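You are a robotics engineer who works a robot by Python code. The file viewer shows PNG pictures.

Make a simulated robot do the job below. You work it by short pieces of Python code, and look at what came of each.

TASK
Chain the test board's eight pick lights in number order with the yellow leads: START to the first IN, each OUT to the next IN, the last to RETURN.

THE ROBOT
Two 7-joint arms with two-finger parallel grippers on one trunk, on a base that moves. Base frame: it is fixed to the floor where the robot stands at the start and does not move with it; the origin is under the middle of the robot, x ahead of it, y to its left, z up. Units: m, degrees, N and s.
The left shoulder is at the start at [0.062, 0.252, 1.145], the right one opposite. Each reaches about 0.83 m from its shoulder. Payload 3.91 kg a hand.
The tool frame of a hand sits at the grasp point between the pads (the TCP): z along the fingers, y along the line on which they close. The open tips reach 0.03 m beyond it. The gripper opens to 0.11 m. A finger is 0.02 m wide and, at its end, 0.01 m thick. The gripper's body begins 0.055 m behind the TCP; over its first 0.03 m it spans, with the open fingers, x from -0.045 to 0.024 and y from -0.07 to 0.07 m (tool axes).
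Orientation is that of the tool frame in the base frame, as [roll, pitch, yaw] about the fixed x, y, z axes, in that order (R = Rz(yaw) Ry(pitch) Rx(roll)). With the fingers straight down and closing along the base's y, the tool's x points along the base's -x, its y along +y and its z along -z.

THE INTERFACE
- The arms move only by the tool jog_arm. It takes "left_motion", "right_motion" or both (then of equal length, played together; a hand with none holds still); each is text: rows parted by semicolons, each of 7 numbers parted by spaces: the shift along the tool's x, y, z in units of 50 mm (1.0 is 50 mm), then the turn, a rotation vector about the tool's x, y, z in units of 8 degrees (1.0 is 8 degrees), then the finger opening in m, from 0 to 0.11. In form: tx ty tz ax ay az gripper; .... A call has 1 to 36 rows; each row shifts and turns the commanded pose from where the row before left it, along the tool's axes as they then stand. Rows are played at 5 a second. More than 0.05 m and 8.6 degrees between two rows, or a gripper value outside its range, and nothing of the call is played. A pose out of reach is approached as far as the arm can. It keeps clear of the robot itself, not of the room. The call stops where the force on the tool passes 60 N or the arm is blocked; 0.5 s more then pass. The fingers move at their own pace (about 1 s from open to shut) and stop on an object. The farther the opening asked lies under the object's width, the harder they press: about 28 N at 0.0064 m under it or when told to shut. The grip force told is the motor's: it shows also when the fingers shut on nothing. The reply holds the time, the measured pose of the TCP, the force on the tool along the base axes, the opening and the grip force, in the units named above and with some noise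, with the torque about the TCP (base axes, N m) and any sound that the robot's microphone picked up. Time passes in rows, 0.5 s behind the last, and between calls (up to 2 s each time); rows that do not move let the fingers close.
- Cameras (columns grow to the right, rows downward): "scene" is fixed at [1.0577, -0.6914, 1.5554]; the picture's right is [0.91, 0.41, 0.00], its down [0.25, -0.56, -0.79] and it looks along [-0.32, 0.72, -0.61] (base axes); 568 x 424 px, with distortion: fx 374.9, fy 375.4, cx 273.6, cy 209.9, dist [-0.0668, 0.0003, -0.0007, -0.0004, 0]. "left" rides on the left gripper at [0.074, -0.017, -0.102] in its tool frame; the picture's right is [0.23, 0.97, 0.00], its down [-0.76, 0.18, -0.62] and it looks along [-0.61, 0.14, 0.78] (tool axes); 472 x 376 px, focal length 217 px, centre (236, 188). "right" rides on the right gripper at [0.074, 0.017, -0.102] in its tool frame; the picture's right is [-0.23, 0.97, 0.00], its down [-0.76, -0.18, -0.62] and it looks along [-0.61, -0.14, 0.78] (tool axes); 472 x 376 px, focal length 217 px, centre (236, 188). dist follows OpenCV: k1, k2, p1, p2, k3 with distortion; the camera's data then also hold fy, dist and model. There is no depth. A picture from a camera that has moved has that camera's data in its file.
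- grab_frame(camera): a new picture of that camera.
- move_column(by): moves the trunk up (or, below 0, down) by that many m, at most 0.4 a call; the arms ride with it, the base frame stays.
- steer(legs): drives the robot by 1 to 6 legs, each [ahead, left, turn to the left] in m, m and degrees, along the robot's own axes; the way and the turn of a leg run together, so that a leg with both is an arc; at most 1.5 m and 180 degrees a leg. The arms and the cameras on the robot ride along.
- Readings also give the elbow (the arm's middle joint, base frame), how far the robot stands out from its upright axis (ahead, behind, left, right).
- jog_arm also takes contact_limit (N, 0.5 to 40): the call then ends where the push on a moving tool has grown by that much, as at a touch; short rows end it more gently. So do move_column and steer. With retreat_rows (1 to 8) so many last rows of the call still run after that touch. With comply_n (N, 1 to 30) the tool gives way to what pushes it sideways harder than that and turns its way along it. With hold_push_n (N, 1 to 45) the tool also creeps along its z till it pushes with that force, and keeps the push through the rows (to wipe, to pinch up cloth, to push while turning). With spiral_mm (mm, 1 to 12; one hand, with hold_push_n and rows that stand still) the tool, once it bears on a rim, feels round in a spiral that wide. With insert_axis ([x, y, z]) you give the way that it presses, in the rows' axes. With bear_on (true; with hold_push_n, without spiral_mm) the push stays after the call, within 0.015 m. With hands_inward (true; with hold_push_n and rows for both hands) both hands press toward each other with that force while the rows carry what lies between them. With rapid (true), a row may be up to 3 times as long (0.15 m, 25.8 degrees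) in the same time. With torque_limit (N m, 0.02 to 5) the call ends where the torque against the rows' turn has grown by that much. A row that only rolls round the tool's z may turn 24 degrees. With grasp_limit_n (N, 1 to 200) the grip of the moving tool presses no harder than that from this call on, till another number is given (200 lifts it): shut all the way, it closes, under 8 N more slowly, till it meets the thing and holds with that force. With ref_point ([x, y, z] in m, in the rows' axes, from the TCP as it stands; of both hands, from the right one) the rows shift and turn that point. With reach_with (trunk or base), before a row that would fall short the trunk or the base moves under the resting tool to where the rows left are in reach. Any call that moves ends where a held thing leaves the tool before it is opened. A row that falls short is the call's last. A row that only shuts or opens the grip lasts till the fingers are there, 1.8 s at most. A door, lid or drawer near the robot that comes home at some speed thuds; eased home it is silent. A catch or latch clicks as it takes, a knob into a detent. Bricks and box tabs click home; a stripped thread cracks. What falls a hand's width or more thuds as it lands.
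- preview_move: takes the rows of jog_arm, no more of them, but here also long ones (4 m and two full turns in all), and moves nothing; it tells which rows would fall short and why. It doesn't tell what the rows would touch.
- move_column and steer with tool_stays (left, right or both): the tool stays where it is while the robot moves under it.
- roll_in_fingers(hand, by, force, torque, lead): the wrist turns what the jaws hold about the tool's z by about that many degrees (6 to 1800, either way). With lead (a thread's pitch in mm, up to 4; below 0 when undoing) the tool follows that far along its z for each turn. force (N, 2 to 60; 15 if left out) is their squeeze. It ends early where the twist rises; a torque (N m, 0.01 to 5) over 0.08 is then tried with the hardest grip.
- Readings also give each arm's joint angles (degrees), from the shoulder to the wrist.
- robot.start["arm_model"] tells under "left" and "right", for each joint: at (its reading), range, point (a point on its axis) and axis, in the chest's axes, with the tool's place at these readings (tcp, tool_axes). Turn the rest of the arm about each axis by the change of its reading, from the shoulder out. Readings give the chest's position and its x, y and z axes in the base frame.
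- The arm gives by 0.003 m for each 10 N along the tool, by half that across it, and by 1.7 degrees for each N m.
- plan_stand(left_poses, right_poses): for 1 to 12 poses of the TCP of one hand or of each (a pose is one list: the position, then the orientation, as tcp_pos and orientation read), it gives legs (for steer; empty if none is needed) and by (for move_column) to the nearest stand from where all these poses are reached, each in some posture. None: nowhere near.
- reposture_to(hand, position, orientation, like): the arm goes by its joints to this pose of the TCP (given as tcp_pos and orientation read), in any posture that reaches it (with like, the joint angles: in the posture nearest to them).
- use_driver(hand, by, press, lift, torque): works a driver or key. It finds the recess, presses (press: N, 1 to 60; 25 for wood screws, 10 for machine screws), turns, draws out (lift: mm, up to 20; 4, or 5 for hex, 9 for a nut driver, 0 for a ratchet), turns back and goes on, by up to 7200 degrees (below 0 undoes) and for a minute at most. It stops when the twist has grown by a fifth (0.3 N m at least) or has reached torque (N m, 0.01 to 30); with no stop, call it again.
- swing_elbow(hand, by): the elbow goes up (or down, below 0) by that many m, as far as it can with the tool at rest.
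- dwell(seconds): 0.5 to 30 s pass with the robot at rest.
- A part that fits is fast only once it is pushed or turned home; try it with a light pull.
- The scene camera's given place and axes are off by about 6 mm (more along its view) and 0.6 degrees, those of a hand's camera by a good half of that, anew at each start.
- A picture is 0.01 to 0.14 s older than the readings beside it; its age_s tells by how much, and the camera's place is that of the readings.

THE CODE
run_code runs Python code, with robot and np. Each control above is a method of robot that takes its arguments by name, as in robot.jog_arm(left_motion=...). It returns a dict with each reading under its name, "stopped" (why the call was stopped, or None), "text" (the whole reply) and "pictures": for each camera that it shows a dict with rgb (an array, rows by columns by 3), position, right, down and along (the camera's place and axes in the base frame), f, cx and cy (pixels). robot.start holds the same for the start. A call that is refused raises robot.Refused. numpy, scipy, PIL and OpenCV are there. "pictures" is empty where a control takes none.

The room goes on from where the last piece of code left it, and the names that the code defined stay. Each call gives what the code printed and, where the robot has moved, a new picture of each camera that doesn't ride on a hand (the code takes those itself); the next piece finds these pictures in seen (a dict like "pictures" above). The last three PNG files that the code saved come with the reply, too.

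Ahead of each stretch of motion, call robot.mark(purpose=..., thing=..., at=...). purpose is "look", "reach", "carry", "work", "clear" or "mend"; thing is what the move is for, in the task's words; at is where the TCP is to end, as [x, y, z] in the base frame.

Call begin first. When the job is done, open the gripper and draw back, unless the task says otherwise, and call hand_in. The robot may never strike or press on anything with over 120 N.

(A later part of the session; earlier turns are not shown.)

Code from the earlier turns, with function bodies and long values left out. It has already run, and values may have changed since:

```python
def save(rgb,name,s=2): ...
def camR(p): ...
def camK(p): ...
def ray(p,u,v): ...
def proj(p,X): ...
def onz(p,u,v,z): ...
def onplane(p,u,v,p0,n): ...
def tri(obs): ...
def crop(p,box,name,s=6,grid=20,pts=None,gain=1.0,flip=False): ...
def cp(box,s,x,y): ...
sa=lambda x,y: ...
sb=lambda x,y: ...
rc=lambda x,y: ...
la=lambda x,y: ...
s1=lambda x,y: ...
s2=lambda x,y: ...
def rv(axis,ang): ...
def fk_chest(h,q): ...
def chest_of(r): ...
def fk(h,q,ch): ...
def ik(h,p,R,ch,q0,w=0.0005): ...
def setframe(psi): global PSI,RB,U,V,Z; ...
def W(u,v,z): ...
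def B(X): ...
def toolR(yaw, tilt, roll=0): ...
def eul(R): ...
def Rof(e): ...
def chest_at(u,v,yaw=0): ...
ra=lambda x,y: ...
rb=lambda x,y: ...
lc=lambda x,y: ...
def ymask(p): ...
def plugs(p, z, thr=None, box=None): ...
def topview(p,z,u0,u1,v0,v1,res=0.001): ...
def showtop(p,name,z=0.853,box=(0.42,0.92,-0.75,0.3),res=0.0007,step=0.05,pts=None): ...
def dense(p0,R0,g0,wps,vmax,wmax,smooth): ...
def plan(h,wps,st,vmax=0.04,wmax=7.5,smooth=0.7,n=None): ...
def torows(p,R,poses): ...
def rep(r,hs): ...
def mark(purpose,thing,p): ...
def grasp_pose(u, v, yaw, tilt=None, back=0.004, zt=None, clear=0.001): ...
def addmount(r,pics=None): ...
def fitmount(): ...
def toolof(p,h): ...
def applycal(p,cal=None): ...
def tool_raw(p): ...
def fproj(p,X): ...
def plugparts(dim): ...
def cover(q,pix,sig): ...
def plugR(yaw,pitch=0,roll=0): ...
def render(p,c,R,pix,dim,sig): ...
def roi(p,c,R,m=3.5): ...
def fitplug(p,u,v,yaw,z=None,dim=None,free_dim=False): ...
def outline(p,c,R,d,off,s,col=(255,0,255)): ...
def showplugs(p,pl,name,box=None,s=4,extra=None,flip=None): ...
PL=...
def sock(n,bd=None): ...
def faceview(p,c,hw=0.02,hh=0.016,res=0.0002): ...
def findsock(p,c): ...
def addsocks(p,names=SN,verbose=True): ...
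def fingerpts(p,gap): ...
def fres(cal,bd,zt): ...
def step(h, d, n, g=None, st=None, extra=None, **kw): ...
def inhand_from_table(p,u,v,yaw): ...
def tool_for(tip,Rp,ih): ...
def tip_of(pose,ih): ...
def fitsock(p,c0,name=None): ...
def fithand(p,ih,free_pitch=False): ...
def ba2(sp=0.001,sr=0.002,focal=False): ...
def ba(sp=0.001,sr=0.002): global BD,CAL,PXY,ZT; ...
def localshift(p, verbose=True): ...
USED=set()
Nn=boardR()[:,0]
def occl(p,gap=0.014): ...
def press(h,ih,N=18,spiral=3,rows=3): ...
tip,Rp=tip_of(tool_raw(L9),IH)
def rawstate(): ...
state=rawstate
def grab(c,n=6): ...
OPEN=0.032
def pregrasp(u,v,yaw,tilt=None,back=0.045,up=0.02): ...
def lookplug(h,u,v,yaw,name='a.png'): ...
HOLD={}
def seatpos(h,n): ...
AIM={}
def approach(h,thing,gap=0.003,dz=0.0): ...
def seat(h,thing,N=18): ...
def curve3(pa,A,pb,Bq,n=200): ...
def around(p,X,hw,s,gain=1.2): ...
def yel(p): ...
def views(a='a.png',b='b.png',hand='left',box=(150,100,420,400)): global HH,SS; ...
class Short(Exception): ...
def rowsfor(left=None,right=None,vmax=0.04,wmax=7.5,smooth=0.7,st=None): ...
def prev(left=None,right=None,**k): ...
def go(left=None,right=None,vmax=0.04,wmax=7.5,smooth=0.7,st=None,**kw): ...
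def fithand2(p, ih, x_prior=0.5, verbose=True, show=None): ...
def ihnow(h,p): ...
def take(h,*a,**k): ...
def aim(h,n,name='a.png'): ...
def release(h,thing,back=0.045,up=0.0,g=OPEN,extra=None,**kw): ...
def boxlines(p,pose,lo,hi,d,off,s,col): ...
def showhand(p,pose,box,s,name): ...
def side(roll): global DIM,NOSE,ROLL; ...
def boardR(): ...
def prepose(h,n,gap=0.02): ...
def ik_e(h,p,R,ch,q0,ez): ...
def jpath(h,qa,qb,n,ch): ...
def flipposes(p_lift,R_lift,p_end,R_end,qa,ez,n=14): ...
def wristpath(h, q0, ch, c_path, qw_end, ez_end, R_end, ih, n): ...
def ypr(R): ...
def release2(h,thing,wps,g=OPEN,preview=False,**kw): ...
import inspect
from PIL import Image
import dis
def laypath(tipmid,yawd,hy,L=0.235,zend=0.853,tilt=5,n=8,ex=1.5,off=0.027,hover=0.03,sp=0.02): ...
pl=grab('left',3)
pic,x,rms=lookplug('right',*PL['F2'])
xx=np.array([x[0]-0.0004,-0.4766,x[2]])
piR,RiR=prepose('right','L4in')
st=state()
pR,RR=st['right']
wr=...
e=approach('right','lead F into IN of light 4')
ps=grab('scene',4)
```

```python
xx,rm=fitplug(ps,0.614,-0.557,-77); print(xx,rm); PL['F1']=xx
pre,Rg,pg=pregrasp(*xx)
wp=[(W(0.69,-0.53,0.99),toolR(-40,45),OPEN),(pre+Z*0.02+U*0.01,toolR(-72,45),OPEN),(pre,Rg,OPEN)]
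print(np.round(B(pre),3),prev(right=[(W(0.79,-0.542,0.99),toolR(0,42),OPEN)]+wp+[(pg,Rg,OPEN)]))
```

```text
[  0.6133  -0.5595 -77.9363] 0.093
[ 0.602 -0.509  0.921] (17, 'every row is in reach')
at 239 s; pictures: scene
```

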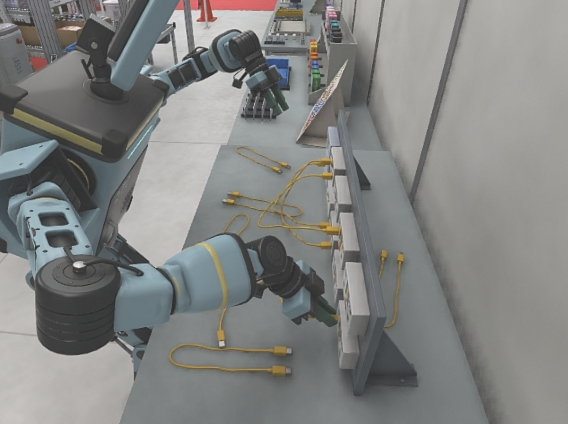

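```python
release('right','lead F',back=0.045,up=0.01)
mark('reach','second plug of lead F',pg)
r=go(right=wp)
pic,x,rms=lookplug('right',*PL['F1'])
ps=grab('scene',2); crop(ps,(150,160,390,400),'b.png',s=4,grid=40)
Image.fromarray(pic['rgb'].astype('uint8')[::-1,::-1]).resize((944,752),Image.LANCZOS).save('c.png')
```

```text
t 241.1 stopped None
  right [ 0.7957 -0.542   0.9726] [-0.4 40.8 -0.3] F [-0.4 -0.3  1. ] T [-0.04  0.01  0.01] gap 0.0316 0.0 q [137, 60, -119, 116, -125, 55, -110] elb [ 0.47 -0.76  1.19]
  >> ["right joints allow a turn about the tool's z of: [300.0, -70.0]"]
t 244.2 stopped None
  right [ 0.6005 -0.5094  0.9211] [-77.6  45.3   0.1] F [0.4 0.2 0. ] T [ 0.02 -0.02 -0.01] gap 0.0316 0.1 q [134, 33, -127, 131, -102, 105, -6] elb [ 0.57 -0.64  1.21]
  >> ["right joints allow a turn about the tool's z of: [180.0, -160.0]"]
plug [  0.613   -0.5623 -76.8036] rms 0.186 shift mm [-0.3 -2.8]
at 244 s; pictures: scene, a.png, b.png, c.png
```

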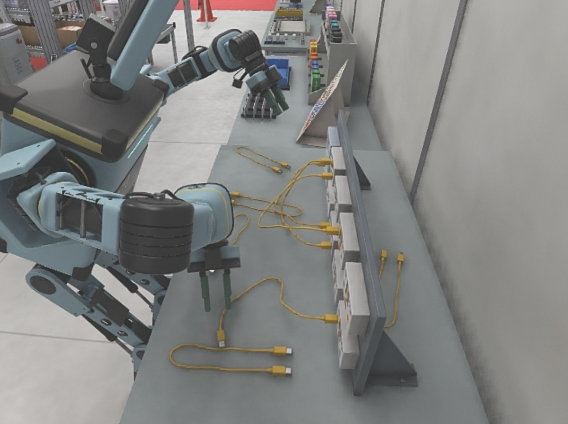

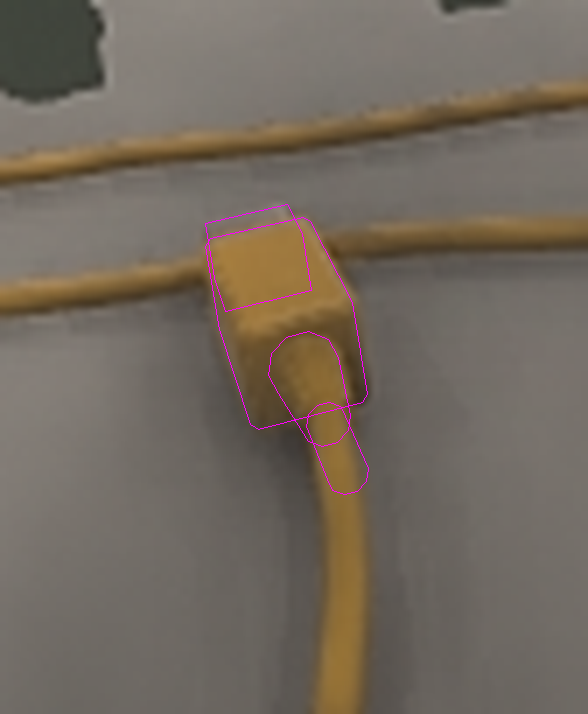

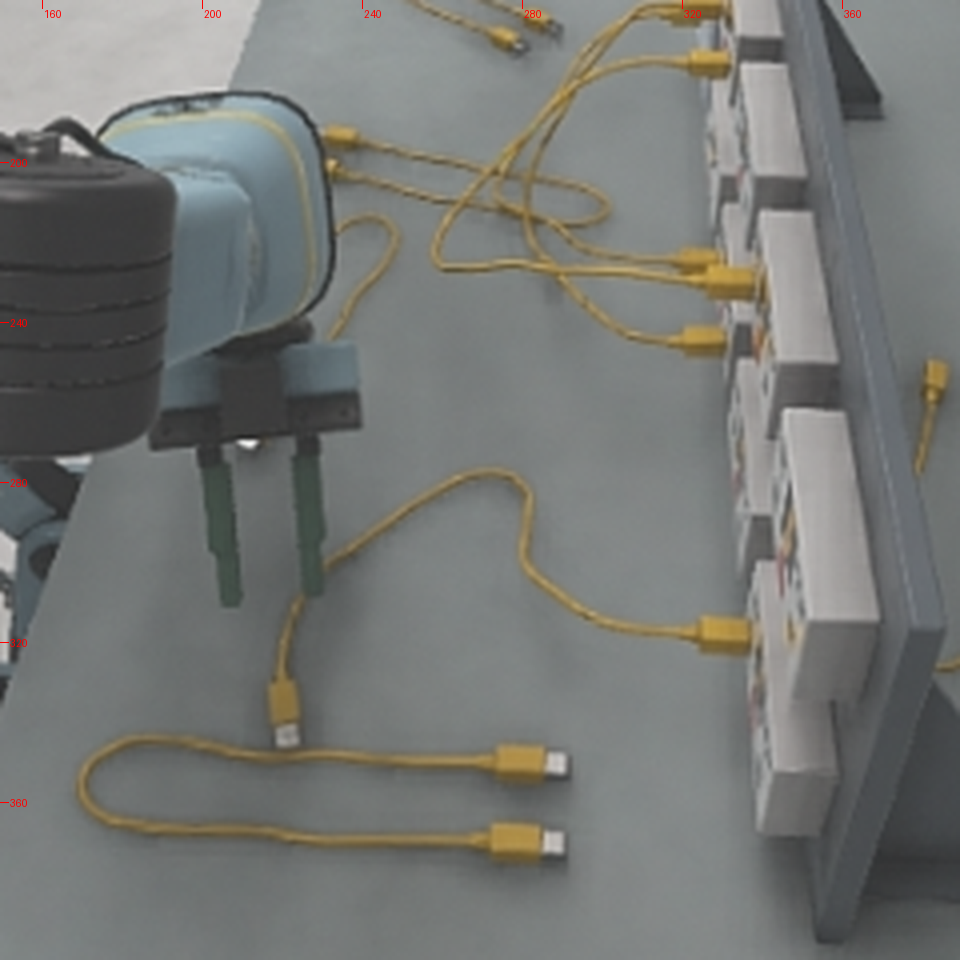

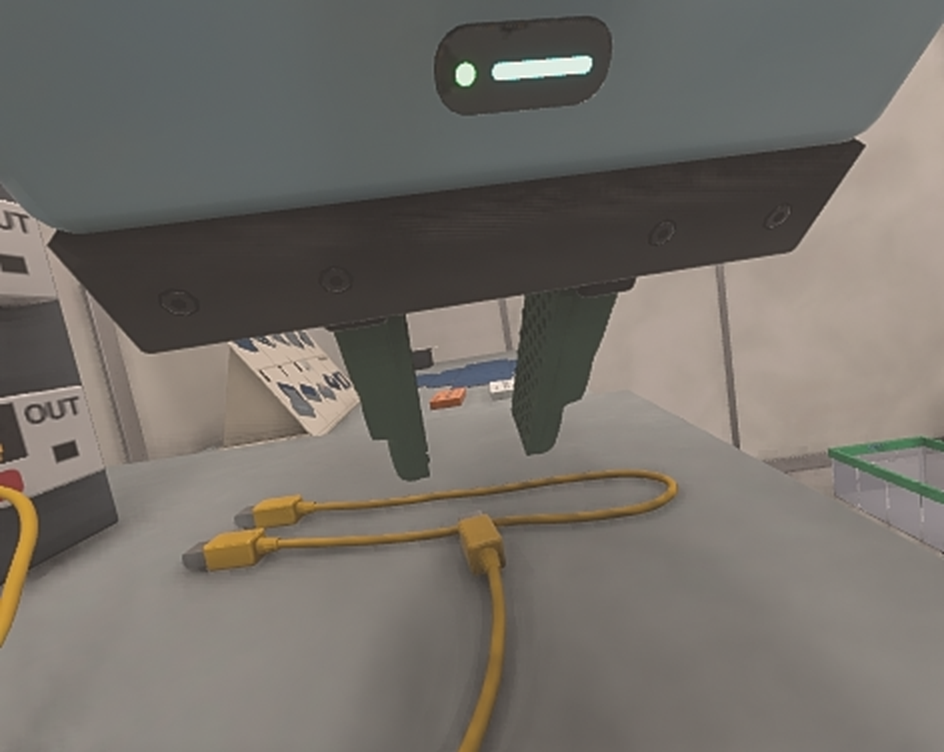

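```python
xx=np.array([0.6131,-0.5606,-77.0])
out=take('right',xx,'second plug of lead F',back=0.005,clear=0.0005)
piR,RiR=prepose('right','U3out'); print(np.round(B(piR),3),ypr(RiR))
```

```text
t 246.2 stopped None
  right [ 0.607  -0.5413  0.8675] [-77.3  44.7  -0.1] F [-0.2  0.2 -0.1] T [-0.02  0.02  0.  ] gap 0.0138 28.0 q [129, 37, -133, 128, -113, 100, -9] elb [ 0.56 -0.66  1.18]
  >> ["right joints allow a turn about the tool's z of: [180.0, -160.0]"]
plug in tool [ 0.0017 -0.0006  0.028 ] yaw -79.85835139469606 -77.2 0.223
ahead of tip corner mm 4.5 corner z 0.8392
[ 0.794 -0.47   1.034] [-0.3 44.7 -0. ]
at 246 s; pictures: scene, a.png
```

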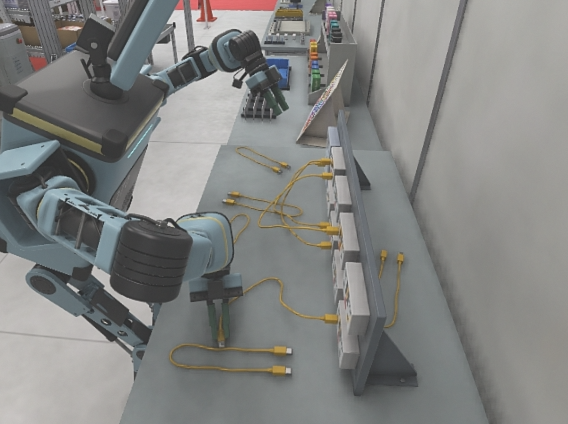

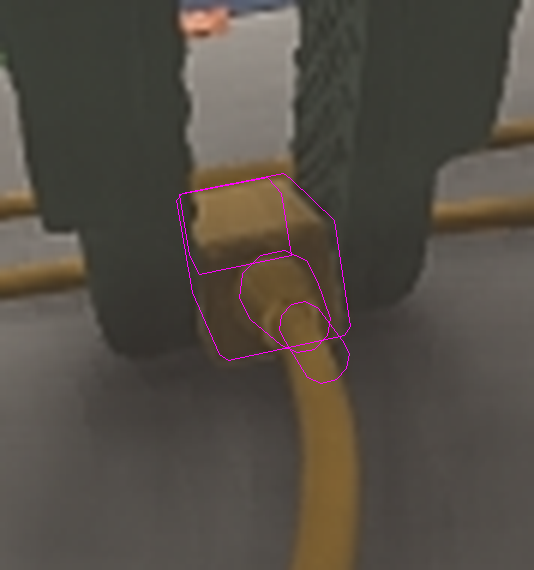

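```python
st=state(); pR,RR=st['right']
wr=[(pR+Z*0.05+V*0.005,RR,0,0.02),(W(0.68,-0.52,1.01),toolR(-38,45),0,0.025),(piR-Nn*0.03,RiR,0,0.02),(piR,RiR,0,0.015)]
mark('carry','lead F to OUT of light 3',piR)
r=go(right=wr)
aim('right','U3out','a.png'); print(AIM.get('rightok'))
ps=grab('scene',2); crop(ps,(150,160,390,400),'b.png',s=4,grid=40)
```

```text
t 250.0 stopped None
  right [ 0.7932 -0.4706  1.0348] [-0.3 44.8  0. ] F [ 0.4 -0.8  0.7] T [-0.02  0.02 -0.01] gap 0.0138 27.9 q [145, 50, -120, 119, -123, 61, -99] elb [ 0.5  -0.72  1.24]
  >> ["right joints allow a turn about the tool's z of: [290.0, -80.0]"]
in hand: table [ 0.    0.67  0.66 -9.31] now [-0.01  0.67 -0.49 -1.76]
board shift mm [ 0.74 -0.8   0.29] ['L3in', 'L3out', 'L4out', 'U2out', 'U4in', 'U4out'] res [ 0.2 -0.1 -0.   0.1 -0.2  0.2 -0.1 -0.2  0.  -0.   0.1  0. ]
socket shift v,z mm [ 0.09 -0.04] sd [0.08 0.09] rms 0.036 hi/lo 133 46
tip - socket [-0.0211 -0.0005 -0.0058] socket - model [ 0.7 -0.7  0.3]
True
at 250 s; pictures: scene, a.png, b.png
```

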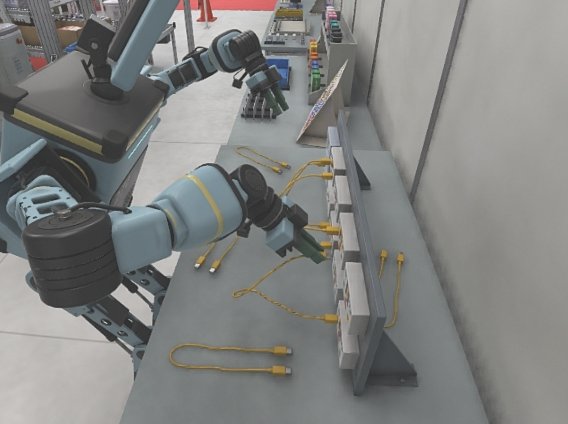

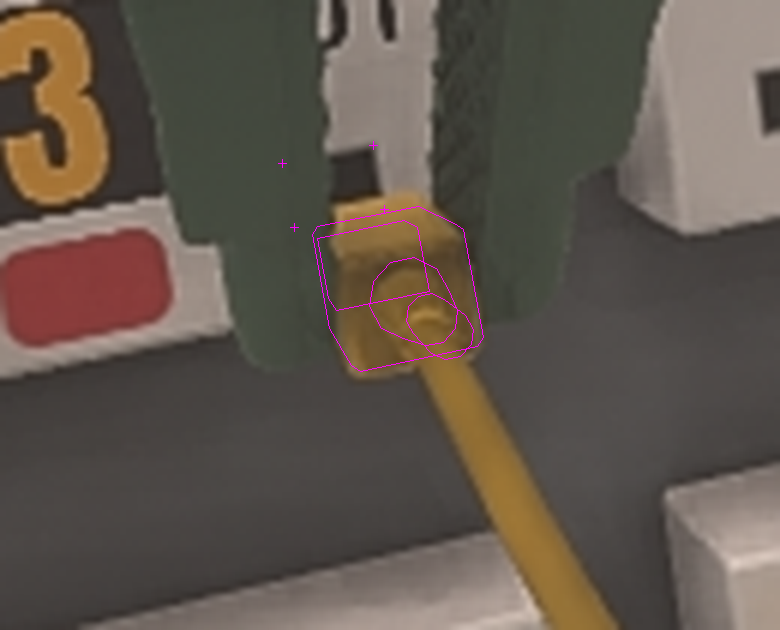

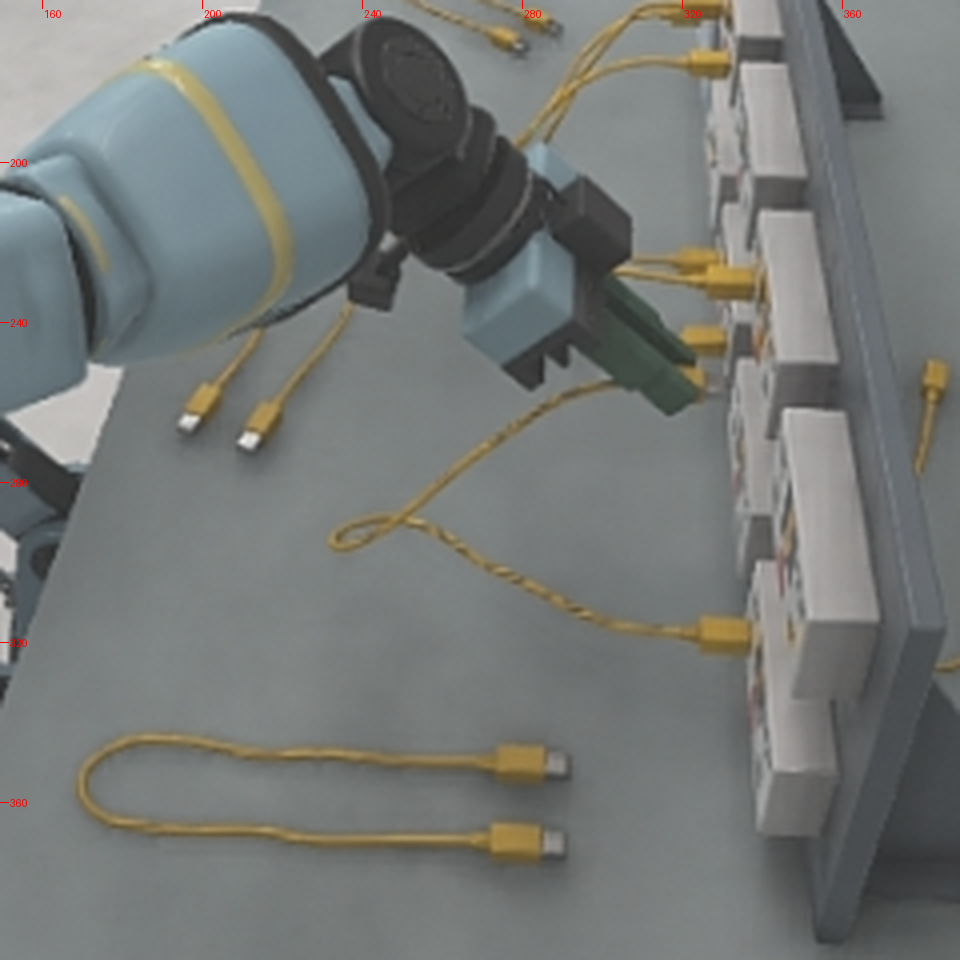

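```python
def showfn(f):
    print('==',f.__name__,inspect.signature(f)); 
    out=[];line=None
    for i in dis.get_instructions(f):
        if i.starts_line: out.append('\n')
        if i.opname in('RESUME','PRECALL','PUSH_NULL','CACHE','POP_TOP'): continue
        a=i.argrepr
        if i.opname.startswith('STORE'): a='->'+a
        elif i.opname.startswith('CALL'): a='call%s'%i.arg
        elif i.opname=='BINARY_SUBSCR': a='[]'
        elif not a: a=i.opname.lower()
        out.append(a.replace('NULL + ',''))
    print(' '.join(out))
for f in [aim,ihnow,fithand2,approach]: showfn(f)
print(HOLD.keys(), AIM.keys())
```

```text
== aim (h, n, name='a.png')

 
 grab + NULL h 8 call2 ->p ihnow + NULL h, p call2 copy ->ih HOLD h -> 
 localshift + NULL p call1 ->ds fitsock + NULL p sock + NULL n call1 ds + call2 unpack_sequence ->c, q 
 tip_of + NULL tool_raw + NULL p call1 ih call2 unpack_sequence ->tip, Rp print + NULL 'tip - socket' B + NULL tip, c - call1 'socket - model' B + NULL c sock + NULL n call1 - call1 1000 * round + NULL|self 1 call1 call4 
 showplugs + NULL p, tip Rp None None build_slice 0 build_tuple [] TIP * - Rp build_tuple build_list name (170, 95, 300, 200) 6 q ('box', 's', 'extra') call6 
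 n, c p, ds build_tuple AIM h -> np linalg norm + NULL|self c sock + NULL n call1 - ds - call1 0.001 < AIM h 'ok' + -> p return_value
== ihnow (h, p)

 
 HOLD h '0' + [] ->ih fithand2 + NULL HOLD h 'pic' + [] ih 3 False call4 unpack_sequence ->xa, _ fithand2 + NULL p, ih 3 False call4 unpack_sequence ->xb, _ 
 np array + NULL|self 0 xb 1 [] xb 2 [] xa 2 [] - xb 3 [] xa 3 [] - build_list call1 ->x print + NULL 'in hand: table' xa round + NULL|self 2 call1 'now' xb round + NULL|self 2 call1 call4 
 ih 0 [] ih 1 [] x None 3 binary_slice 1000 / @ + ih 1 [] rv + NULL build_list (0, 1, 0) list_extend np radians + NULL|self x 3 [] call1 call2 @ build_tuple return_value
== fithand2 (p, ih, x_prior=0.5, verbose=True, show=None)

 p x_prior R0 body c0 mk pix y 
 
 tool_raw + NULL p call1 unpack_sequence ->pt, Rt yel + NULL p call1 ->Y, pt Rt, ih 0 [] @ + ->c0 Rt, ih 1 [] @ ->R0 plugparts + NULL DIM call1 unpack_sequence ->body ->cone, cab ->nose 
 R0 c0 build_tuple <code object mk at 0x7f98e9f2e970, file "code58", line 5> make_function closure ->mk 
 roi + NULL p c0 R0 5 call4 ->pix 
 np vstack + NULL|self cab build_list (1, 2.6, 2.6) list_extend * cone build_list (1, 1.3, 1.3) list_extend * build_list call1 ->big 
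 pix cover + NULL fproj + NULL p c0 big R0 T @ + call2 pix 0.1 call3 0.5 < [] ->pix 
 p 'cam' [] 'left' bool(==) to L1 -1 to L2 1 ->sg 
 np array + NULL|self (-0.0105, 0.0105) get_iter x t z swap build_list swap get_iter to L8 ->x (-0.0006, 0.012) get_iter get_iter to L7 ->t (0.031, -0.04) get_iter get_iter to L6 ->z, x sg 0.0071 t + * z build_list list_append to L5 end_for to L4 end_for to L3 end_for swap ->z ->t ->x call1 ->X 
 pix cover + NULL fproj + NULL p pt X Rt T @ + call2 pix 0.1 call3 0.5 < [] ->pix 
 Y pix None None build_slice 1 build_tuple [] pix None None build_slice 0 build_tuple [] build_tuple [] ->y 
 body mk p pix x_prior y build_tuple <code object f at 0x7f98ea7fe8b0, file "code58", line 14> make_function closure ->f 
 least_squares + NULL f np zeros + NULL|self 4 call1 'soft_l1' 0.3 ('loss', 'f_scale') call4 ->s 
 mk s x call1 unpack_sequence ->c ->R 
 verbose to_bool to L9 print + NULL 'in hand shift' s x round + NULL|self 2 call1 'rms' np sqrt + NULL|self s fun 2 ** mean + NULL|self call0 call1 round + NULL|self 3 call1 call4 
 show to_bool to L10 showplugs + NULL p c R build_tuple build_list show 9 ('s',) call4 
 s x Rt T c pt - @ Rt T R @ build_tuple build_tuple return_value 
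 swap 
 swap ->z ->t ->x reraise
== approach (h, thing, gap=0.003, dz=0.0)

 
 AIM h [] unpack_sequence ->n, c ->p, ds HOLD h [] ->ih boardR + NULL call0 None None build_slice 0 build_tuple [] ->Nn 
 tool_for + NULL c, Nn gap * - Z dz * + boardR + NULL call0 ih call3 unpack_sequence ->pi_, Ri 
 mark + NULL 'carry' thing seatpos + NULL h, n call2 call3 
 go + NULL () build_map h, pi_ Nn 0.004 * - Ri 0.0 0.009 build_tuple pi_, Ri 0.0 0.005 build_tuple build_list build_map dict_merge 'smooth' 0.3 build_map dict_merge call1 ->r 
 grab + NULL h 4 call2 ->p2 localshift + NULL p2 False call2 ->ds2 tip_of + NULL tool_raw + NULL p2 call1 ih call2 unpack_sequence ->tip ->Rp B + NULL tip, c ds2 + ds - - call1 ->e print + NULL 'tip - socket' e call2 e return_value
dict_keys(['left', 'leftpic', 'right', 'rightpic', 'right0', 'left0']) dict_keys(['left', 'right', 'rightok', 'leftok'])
at 250 s; pictures: none, as the robot has not moved
```

```python
def ihnow(h,p):
    ih=HOLD[h+'0']
    xa,_=fithand2(HOLD[h+'pic'],ih,3,False); xb,_=fithand2(p,ih,3,False)
    print('in hand: table',xa.round(2),'now',xb.round(2))
    if abs(xa[3]+0.45)>1.5:
        xa=np.array([0,0,0.05,-0.45]); print('  table reference replaced')
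    x=np.array([0,xb[1],xb[2]-xa[2],xb[3]-xa[3]])
    return (ih[0]+ih[1]@x[:3]/1000, ih[1]@rv([0,1,0],np.radians(x[3])))
aim('right','U3out','a.png'); print(AIM.get('rightok'))
```

```text
in hand: table [ 0.    0.67  0.66 -9.31] now [-0.01  0.67 -0.49 -1.74]
  table reference replaced
board shift mm [ 0.74 -0.8   0.29] ['L3in', 'L3out', 'L4out', 'U2out', 'U4in', 'U4out'] res [ 0.2 -0.1 -0.   0.1 -0.2  0.2 -0.1 -0.2  0.  -0.   0.1  0. ]
socket shift v,z mm [ 0.09 -0.04] sd [0.08 0.09] rms 0.036 hi/lo 129 44
tip - socket [-0.0209 -0.0005 -0.0014] socket - model [ 0.7 -0.7  0.3]
True
at 250 s; pictures: a.png
```

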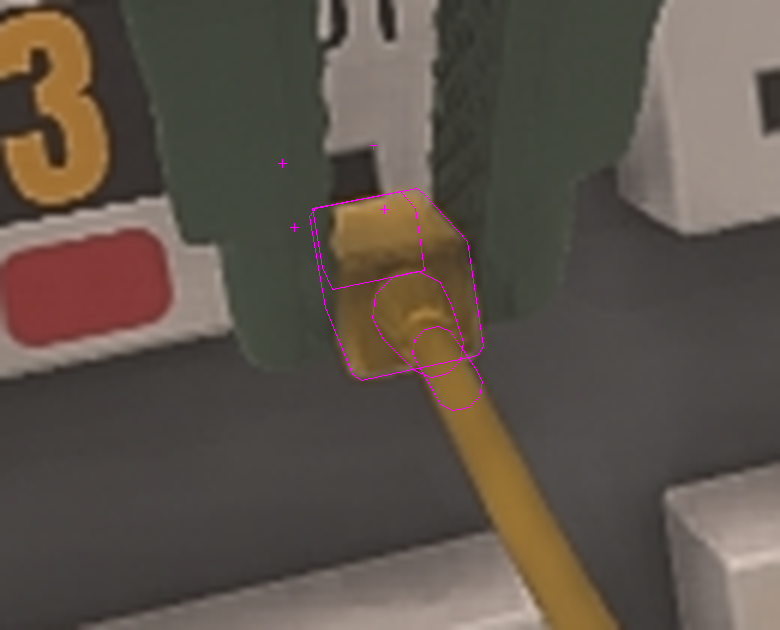

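```python
e=approach('right','lead F into OUT of light 3')
if np.hypot(e[1],e[2])<0.0012:
    ok=seat('right','lead F into OUT of light 3'); print(ok)
ps=grab('scene',4); showtop(ps,'b.png',z=0.846,box=(0.42,0.92,-0.75,0.05),res=0.0008)
for nm in ['H1','H2','D1','D2']:
    xx,rm=fitplug(ps,*PL[nm]); PL[nm]=xx; print(nm,xx,rm)
```

```text
t 251.0 stopped None
  right [ 0.8118 -0.4696  1.0368] [-0.3 43.5 -0.1] F [-0.8 -0.7 -0.1] T [0.01 0.02 0.01] gap 0.0138 28.0 q [145, 48, -120, 114, -120, 59, -102] elb [ 0.5  -0.71  1.24]
  >> ["right joints allow a turn about the tool's z of: [290.0, -80.0]"]
tip - socket [-0.0017  0.0002 -0.0003]
t 269.0 stopped None
  right [ 0.823  -0.4688  1.0379] [-0.3 42.3  0.8] F [-6.5  0.8 -3.6] T [0.02 0.24 0.02] gap 0.0138 28.1 q [143, 48, -117, 110, -117, 59, -106] elb [ 0.51 -0.71  1.24]
  >> ["right joints allow a turn about the tool's z of: [330.0, -80.0]", 'the right tool went since the first touch: [0.0044, 0.0008, 0.001]']
seated tip - socket [ 0.0078 -0.0002  0.0009]
False
H1 [ 0.7412 -0.5857  0.7377] 0.094
H2 [ 0.7405 -0.6297  0.493 ] 0.095
D1 [   0.5236   -0.3381 -109.9133] 0.124
D2 [   0.5654   -0.3514 -110.4142] 0.127
at 269 s; pictures: scene, b.png
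```

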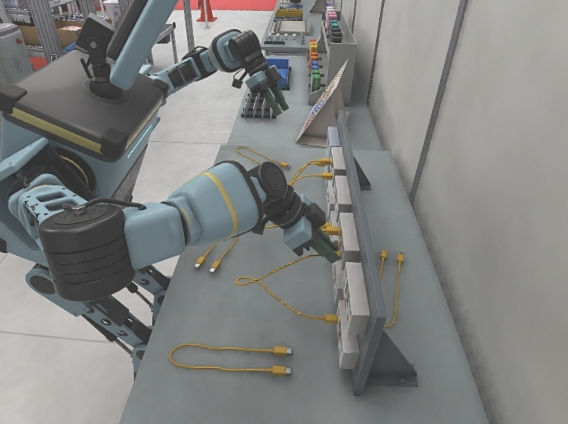

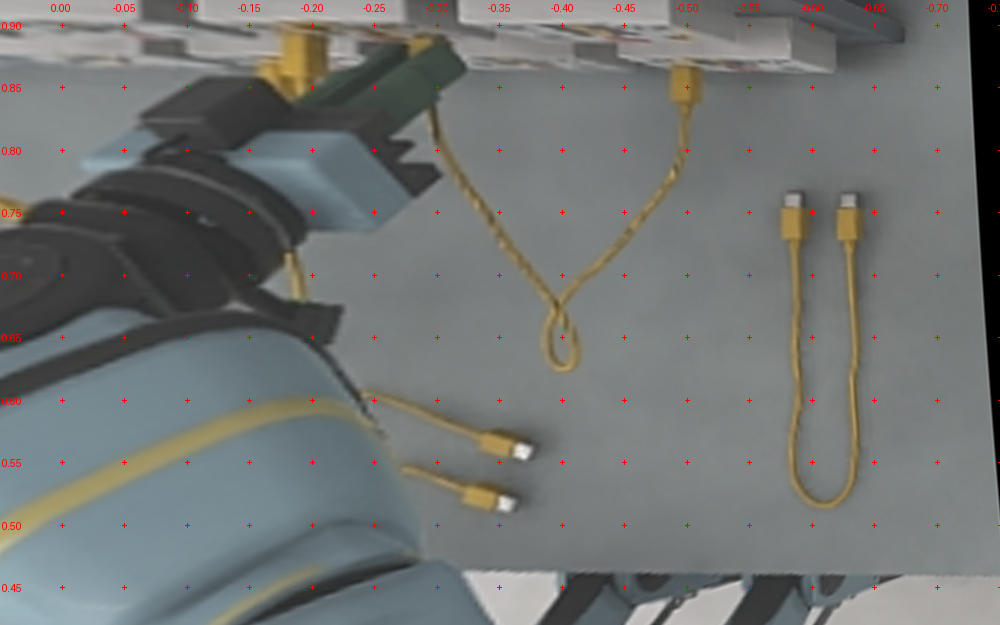

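```python
showfn(seat); showfn(press)
p=grab('right',6); ih=ihnow('right',p); ds=localshift(p)
tip,Rp=tip_of(*tool_raw(p),ih); print(B(tip-sock('U3out')-ds))
crop(p,(170,95,300,200),'a.png',s=7,grid=0 or 50,flip=True,gain=1.3)
crop(ps,(290,230,360,290),'b.png',s=12,grid=50)
pl=grab('left',6); crop(pl,(0,90,110,180),'c.png',s=9,grid=50,flip=True)
```

```text
== seat (h, thing, N=18)

 
 AIM h [] unpack_sequence ->n, c ->p, ds HOLD h [] ->ih boardR + NULL call0 None None build_slice 0 build_tuple [] ->Nn 
 mark + NULL 'work' thing seatpos + NULL h, n call2 call3 
 press + NULL h, ih N call3 ->r grab + NULL h 4 call2 ->p2 localshift + NULL p2 False call2 ->ds2 tip_of + NULL tool_raw + NULL p2 call1 ih call2 unpack_sequence ->tip, Rp B + NULL tip, c ds2 + ds - - call1 ->e print + NULL 'seated tip - socket' e call2 
 'snap' r 'text' [] contains_op copy to_bool to L1 'click' r 'text' [] contains_op ->ok 
 ok to_bool to L2 
 step + NULL h, Nn unary_negative 0.0028 * 2 np zeros + NULL|self 3 call1 0.0 build_tuple build_list 2 * 9 ('extra', 'contact_limit') call5 ->r 
 grab + NULL h 4 call2 ->p3 localshift + NULL p3 False call2 ->ds3 tip_of + NULL tool_raw + NULL p3 call1 ih call2 unpack_sequence ->tip, Rp print + NULL 'after pull' B + NULL tip, c ds3 + ds - - call1 call2 
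 USED add + NULL|self n call1 
 ok return_value
== press (h, ih, N=18, spiral=3, rows=3)

 
 state + NULL call0 h [] unpack_sequence ->p, R R T boardR + NULL call0 None None build_slice 0 build_tuple [] @ ->ax 
 dict + NULL N, ax get_iter x swap build_list swap get_iter to L2 ->x round + NULL float + NULL x call1 4 call2 list_append to L1 end_for swap ->x ('hold_push_n', 'insert_axis') call2 ->kw 
 spiral to_bool to L3 spiral, kw 'spiral_mm' -> 
 robot jog_arm () build_map h '_motion' + '; ' join + NULL|self '0 0 0 0 0 0 0' build_list rows * call1 build_map dict_merge kw dict_merge call1 ->r, r LAST 'r' -> rep + NULL r, h build_list call2 r return_value 
 swap 
 swap ->x reraise
in hand: table [ 0.    0.67  0.66 -9.31] now [-0.    0.65 -0.59 -2.77]
  table reference replaced
board shift mm [ 1.02 -0.26  0.  ] ['L3out', 'L4out', 'U4in', 'U4out'] res [ 0.1  0.  -0.2  0.1  0.  -0.1  0.  -0. ]
Traceback (most recent call last):
  File "code117", line 3, in <module>
    tip,Rp=tip_of(*tool_raw(p),ih); print(B(tip-sock('U3out')-ds))
           ~~~~~~^^^^^^^^^^^^^^^^^
TypeError: tip_of() takes 2 positional arguments but 3 were given
at 269 s; pictures: none, as the robot has not moved
```

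```python
tip,Rp=tip_of(tool_raw(p),ih); print(B(tip-sock('U3out')-ds), np.round(B(Rp[:,0]),3))
crop(p,(170,95,300,200),'a.png',s=7,grid=50,flip=True,gain=1.3)
crop(ps,(290,230,360,290),'b.png',s=12,grid=50)
pl=grab('left',6); crop(pl,(0,90,110,180),'c.png',s=9,grid=50,flip=True)
```

```text
[ 0.0078 -0.0001  0.0012] [ 1.    -0.006 -0.   ]
at 269 s; pictures: a.png, b.png, c.png
```

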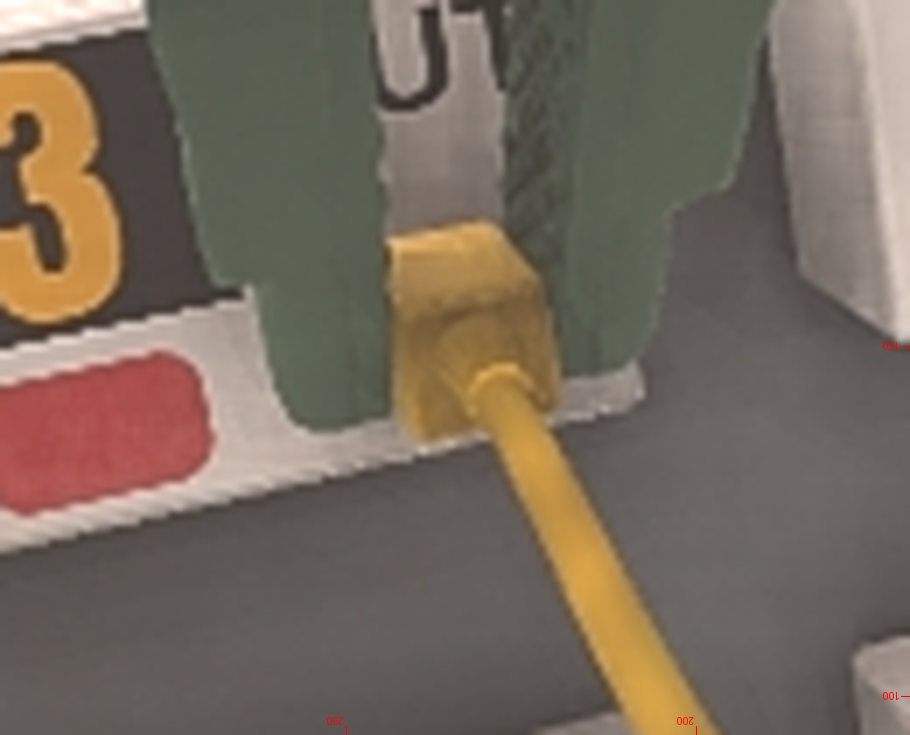

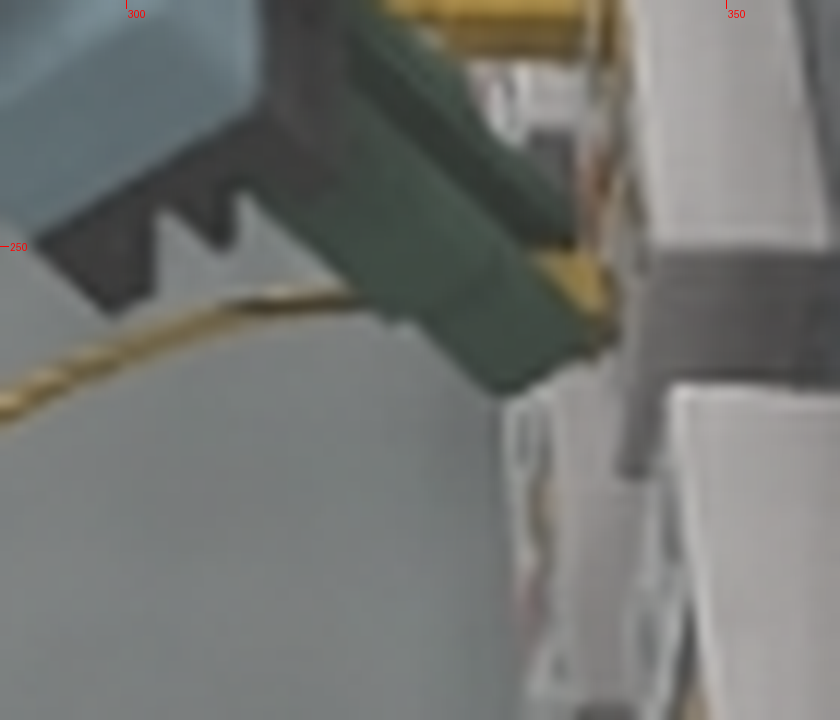

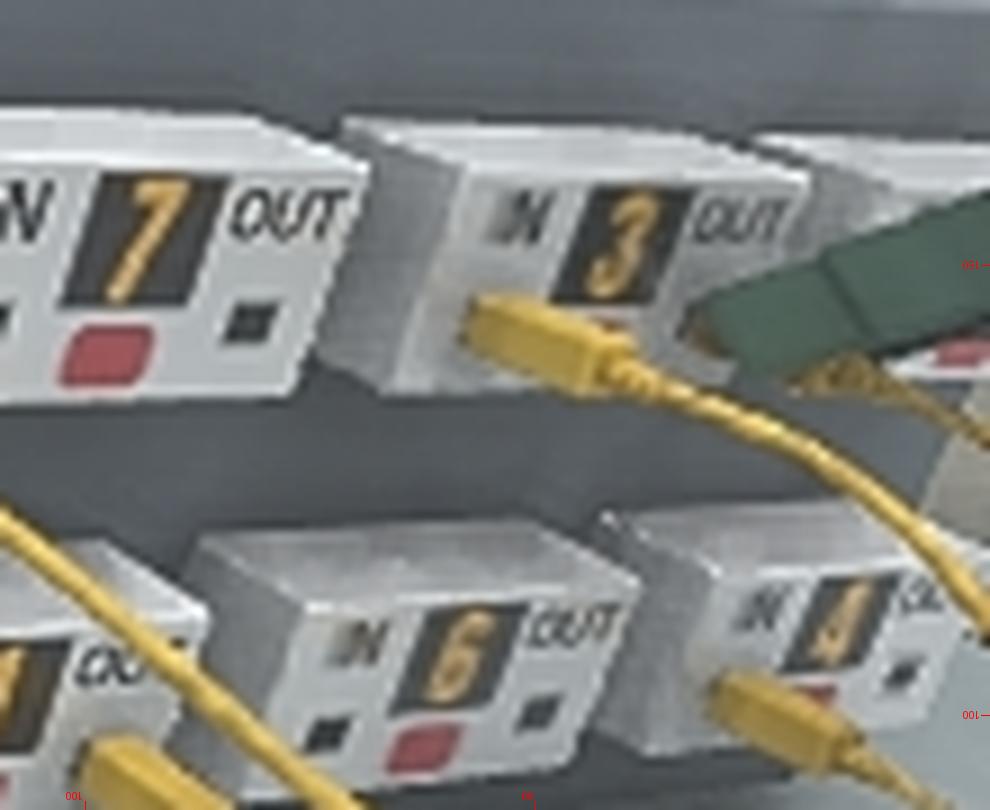

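```python
def depth(h):
    n,c,p,ds=AIM[h]; ih=HOLD[h]
    p2=grab(h,4); ds2=localshift(p2,False); tip,Rp=tip_of(tool_raw(p2),ih); return B(tip-(c+ds2-ds))
def presson(h,thing,N=18,rows=6):
    n=AIM[h][0]
    mark('work',thing,seatpos(h,n))
    r=press(h,HOLD[h],N,0,rows)
    print('tip - socket',depth(h))
    ok='snap' in r['text'] or 'click' in r['text']
    return ok
def tug(h,d=0.0028):
    r=step(h,-Nn*d,2,extra=[(np.zeros(3),0.0)]*2,contact_limit=9)
    print('after pull',depth(h)); USED.add(AIM[h][0])
ok=presson('right','lead F into OUT of light 3'); print(ok)
```

```text
t 270.4 stopped None
  right [ 0.8251 -0.4689  1.0404] [-0.1 41.7  1.6] F [-18.   -0.4  -3.3] T [-0.03  0.44  0.01] gap 0.0138 27.6 q [142, 48, -117, 109, -116, 58, -107] elb [ 0.51 -0.71  1.24]
  >> ["right joints allow a turn about the tool's z of: [330.0, -70.0]", 'heard: snap']
tip - socket [ 0.0098 -0.0002  0.001 ]
True
at 270 s; pictures: scene
```

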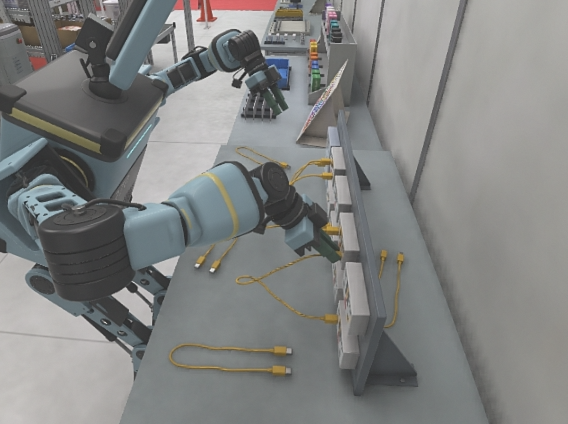

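```python
r=step('right',-Nn*0.0058,3,extra=[(np.zeros(3),0.0)]*2)
print('after pull',depth('right')); USED.add('U3out')
```

```text
t 271.5 stopped None
  right [ 0.8248 -0.4688  1.0401] [-0.4 42.3  1.5] F [-3.9  1.5 -3.7] T [0.   0.17 0.09] gap 0.0138 28.0 q [142, 48, -117, 110, -117, 58, -106] elb [ 0.51 -0.71  1.23]
  >> ["right joints allow a turn about the tool's z of: [330.0, -80.0]"]
after pull [ 0.0099 -0.0001  0.0009]
at 272 s; pictures: scene
```

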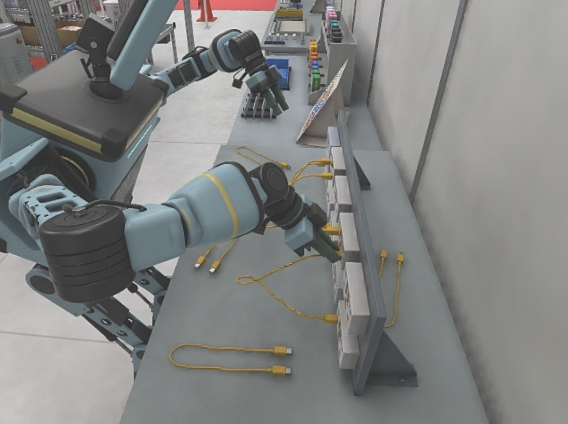

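```python
r=step('right',-Nn*0.003,2,extra=[(np.zeros(3),0.0)]*2,contact_limit=12)
print('after pull',depth('right'))
pre,Rg,pg=pregrasp(*PL['H2'])
wp=[(W(0.73,-0.60,1.05),toolR(0,45),OPEN),(pre+Z*0.03-U*0.005,Rg,OPEN),(pre,Rg,OPEN)]
print(np.round(B(pre),3),prev(right=[(W(0.79,-0.47,1.09),toolR(0,42),OPEN)]+wp+[(pg,Rg,OPEN)]))
```

```text
t 272.5 stopped None
  right [ 0.8248 -0.4688  1.0381] [-0.3 42.7  1.5] F [ 1.7  1.4 -3.9] T [0.   0.09 0.07] gap 0.0138 28.3 q [142, 48, -117, 111, -118, 58, -106] elb [ 0.5  -0.71  1.24]
  >> ["right joints allow a turn about the tool's z of: [330.0, -80.0]"]
after pull [ 0.0097 -0.0001  0.001 ]
[ 0.689 -0.63   0.921] (14, 'every row is in reach')
at 273 s; pictures: scene
```

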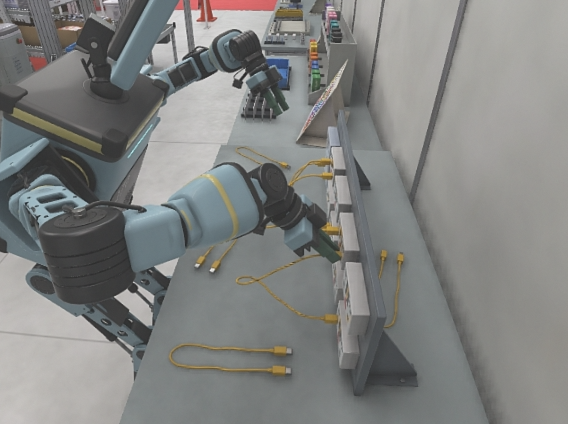

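```python
release('right','lead F',back=0.05,up=0.02)
mark('reach','first plug of lead H',pg)
r=go(right=wp)
pic,x,rms=lookplug('right',*PL['H2'])
if rms<0.1 and np.hypot(*(x[:2]-PL['H2'][:2]))<0.005:
    xx=x.copy(); xx[0]=(x[0]+PL['H2'][0])/2
    out=take('right',xx,'first plug of lead H',back=0.005,clear=0.0005,name='b.png')
```

```text
t 275.0 stopped None
  right [ 0.7897 -0.4733  1.0978] [-0.3 42.7  1.5] F [-0.1  0.6  0.2] T [ 0.01 -0.    0.  ] gap 0.0317 0.1 q [149, 52, -113, 116, -110, 65, -109] elb [ 0.48 -0.73  1.25]
  >> ["right joints allow a turn about the tool's z of: [290.0, -70.0]"]
t 277.5 stopped None
  right [ 0.6881 -0.6272  0.9203] [ 0.4 45.2  0.3] F [ 1.7 -0.2  0.3] T [-0.01 -0.01  0.03] gap 0.0317 0.1 q [130, 89, -122, 131, -143, 48, -116] elb [ 0.32 -0.81  1.14]
  >> ["right joints allow a turn about the tool's z of: [280.0, -50.0]"]
plug [ 0.7416 -0.6284 -0.35  ] rms 0.068 shift mm [1.2 1.2]
t 279.5 stopped None
  right [ 0.7208 -0.6284  0.8704] [-0.3 45.1 -0.2] F [-1.1  1.   0.9] T [ 0.    0.   -0.01] gap 0.0142 27.8 q [122, 80, -124, 122, -153, 42, -104] elb [ 0.37 -0.8   1.13]
  >> ["right joints allow a turn about the tool's z of: [280.0, -70.0]"]
plug in tool [ 0.0023 -0.0008  0.0312] yaw -1.9261440910091032 -0.2 0.115
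ahead of tip corner mm 6.3 corner z 0.8418
at 280 s; pictures: scene, a.png, b.png
```

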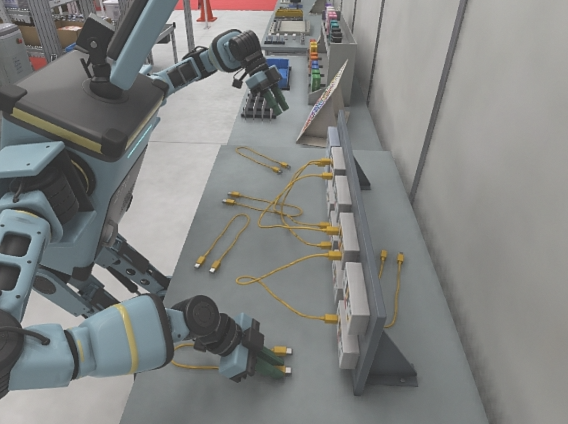

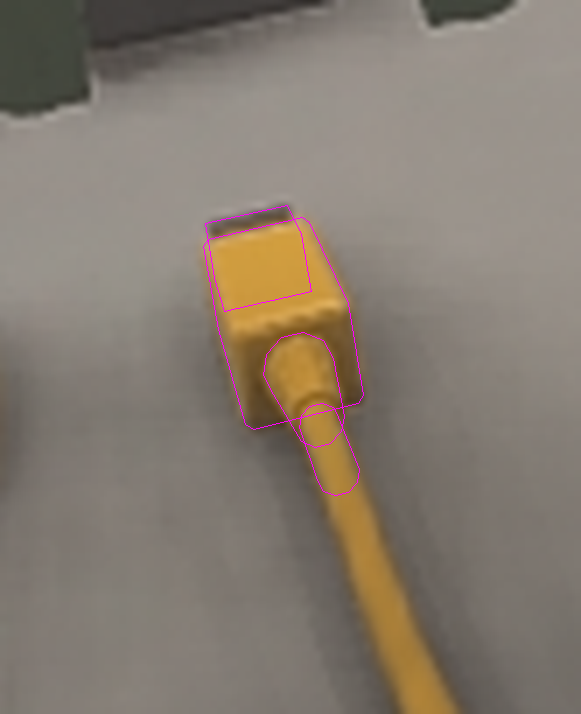

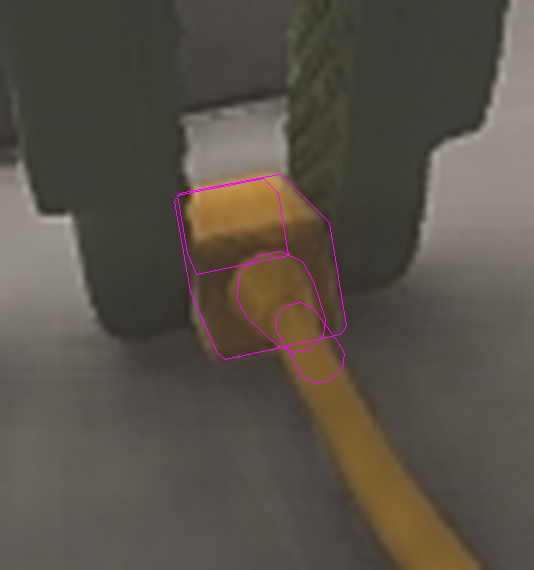

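```python
piR,RiR=prepose('right','L4out'); print(np.round(B(piR),3),ypr(RiR))
st=state(); pR,RR=st['right']
wr=[(pR+Z*0.03+U*0.01,RR,0,0.015),(piR-Nn*0.025,RiR,0,0.02),(piR,RiR,0,0.015)]
mark('carry','lead H to OUT of light 4',piR)
r=go(right=wr)
aim('right','L4out','a.png'); print(AIM.get('rightok'))
ps=grab('scene',2); crop(ps,(190,260,390,410),'b.png',s=5,grid=40)
```

```text
[ 0.791 -0.619  0.927] [-0.3 45.2 -0. ]
t 281.7 stopped None
  right [ 0.7929 -0.6191  0.9258] [-0.3 45.1 -0.2] F [0.  0.  0.6] T [ 0.01 -0.    0.04] gap 0.0142 27.6 q [127, 71, -118, 112, -136, 44, -115] elb [ 0.42 -0.79  1.15]
  >> ["right joints allow a turn about the tool's z of: [300.0, -70.0]"]
in hand: table [-0.02  0.42  0.19 -1.76] now [-0.02  0.47  0.13 -2.98]
board shift mm [ 0.38 -0.37  0.56] ['L3out'] res [ 0. -0.]
socket shift v,z mm [ 0.52 -0.17] sd [0.07 0.09] rms 0.037 hi/lo 127 45
tip - socket [-0.0187 -0.0008 -0.0033] socket - model [0.4 0.2 0.4]
True
at 282 s; pictures: scene, a.png, b.png
```

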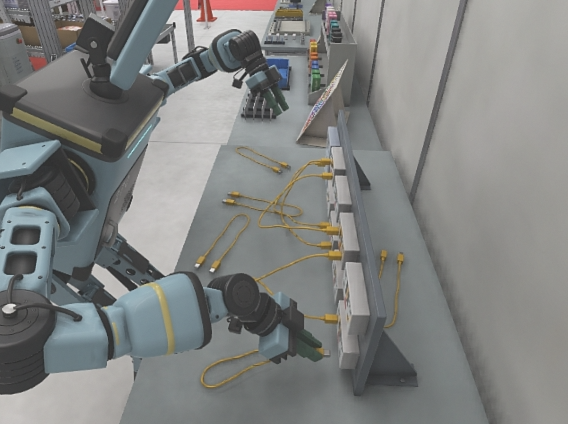

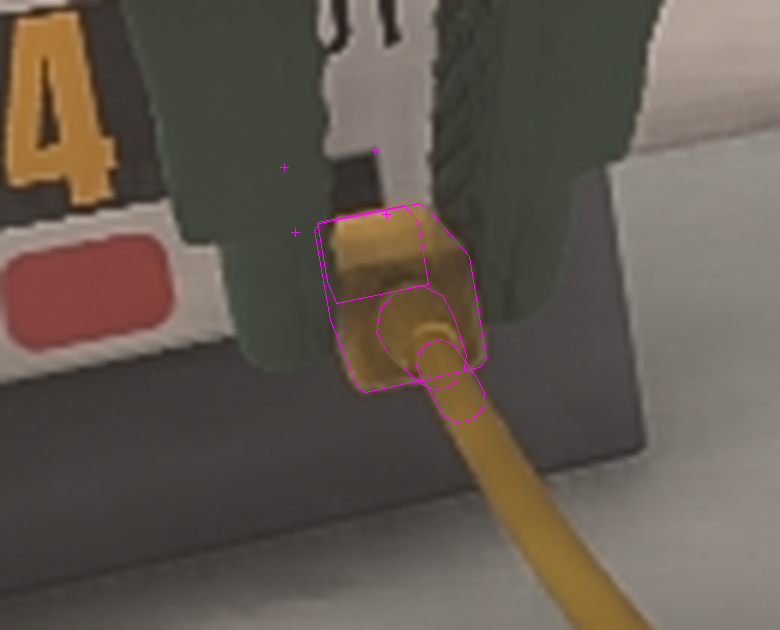

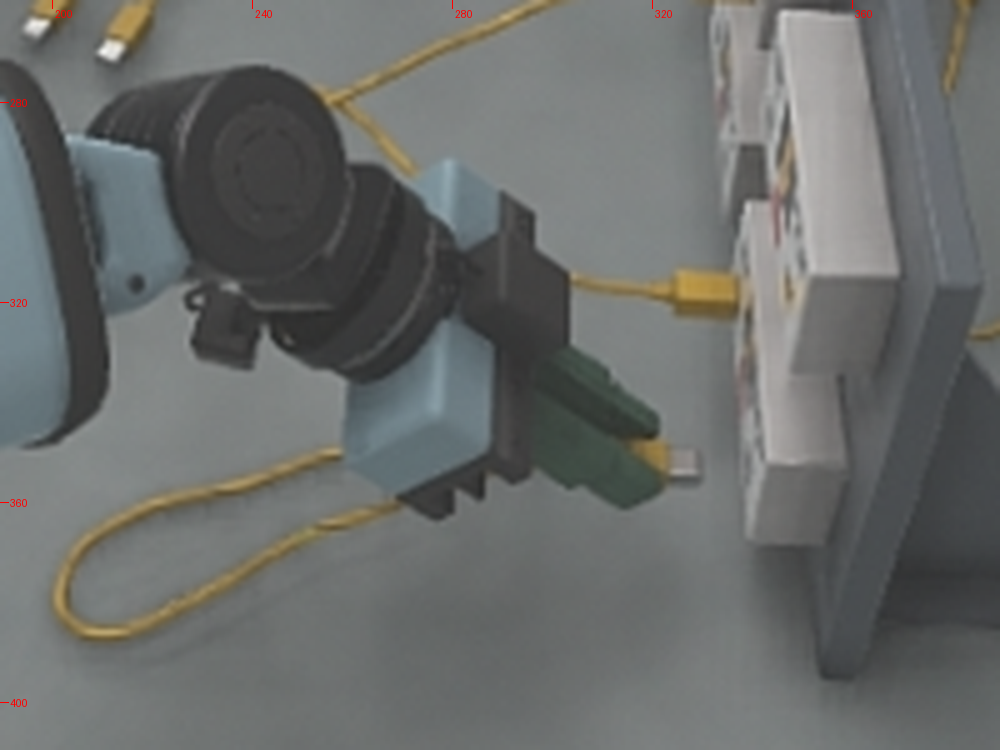

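```python
e=approach('right','lead H into OUT of light 4')
if np.hypot(e[1],e[2])<0.0012:
    ok=seat('right','lead H into OUT of light 4'); print(ok)
ps=grab('scene',2); crop(ps,(190,260,390,410),'b.png',s=5,grid=40)
p=grab('right',3); Image.fromarray(p['rgb'].astype('uint8')[::-1,::-1]).resize((944,752),Image.LANCZOS).save('c.png')
```

```text
t 282.9 stopped None
  right [ 0.8075 -0.6187  0.93  ] [-0.3 44.2  0.1] F [-0.4 -0.   0.4] T [-0.01  0.   -0.02] gap 0.0142 28.3 q [128, 69, -118, 108, -131, 43, -118] elb [ 0.43 -0.78  1.16]
  >> ["right joints allow a turn about the tool's z of: [300.0, -70.0]"]
tip - socket [-0.0034 -0.0007  0.0011]
at 283 s; pictures: scene, b.png, c.png
```

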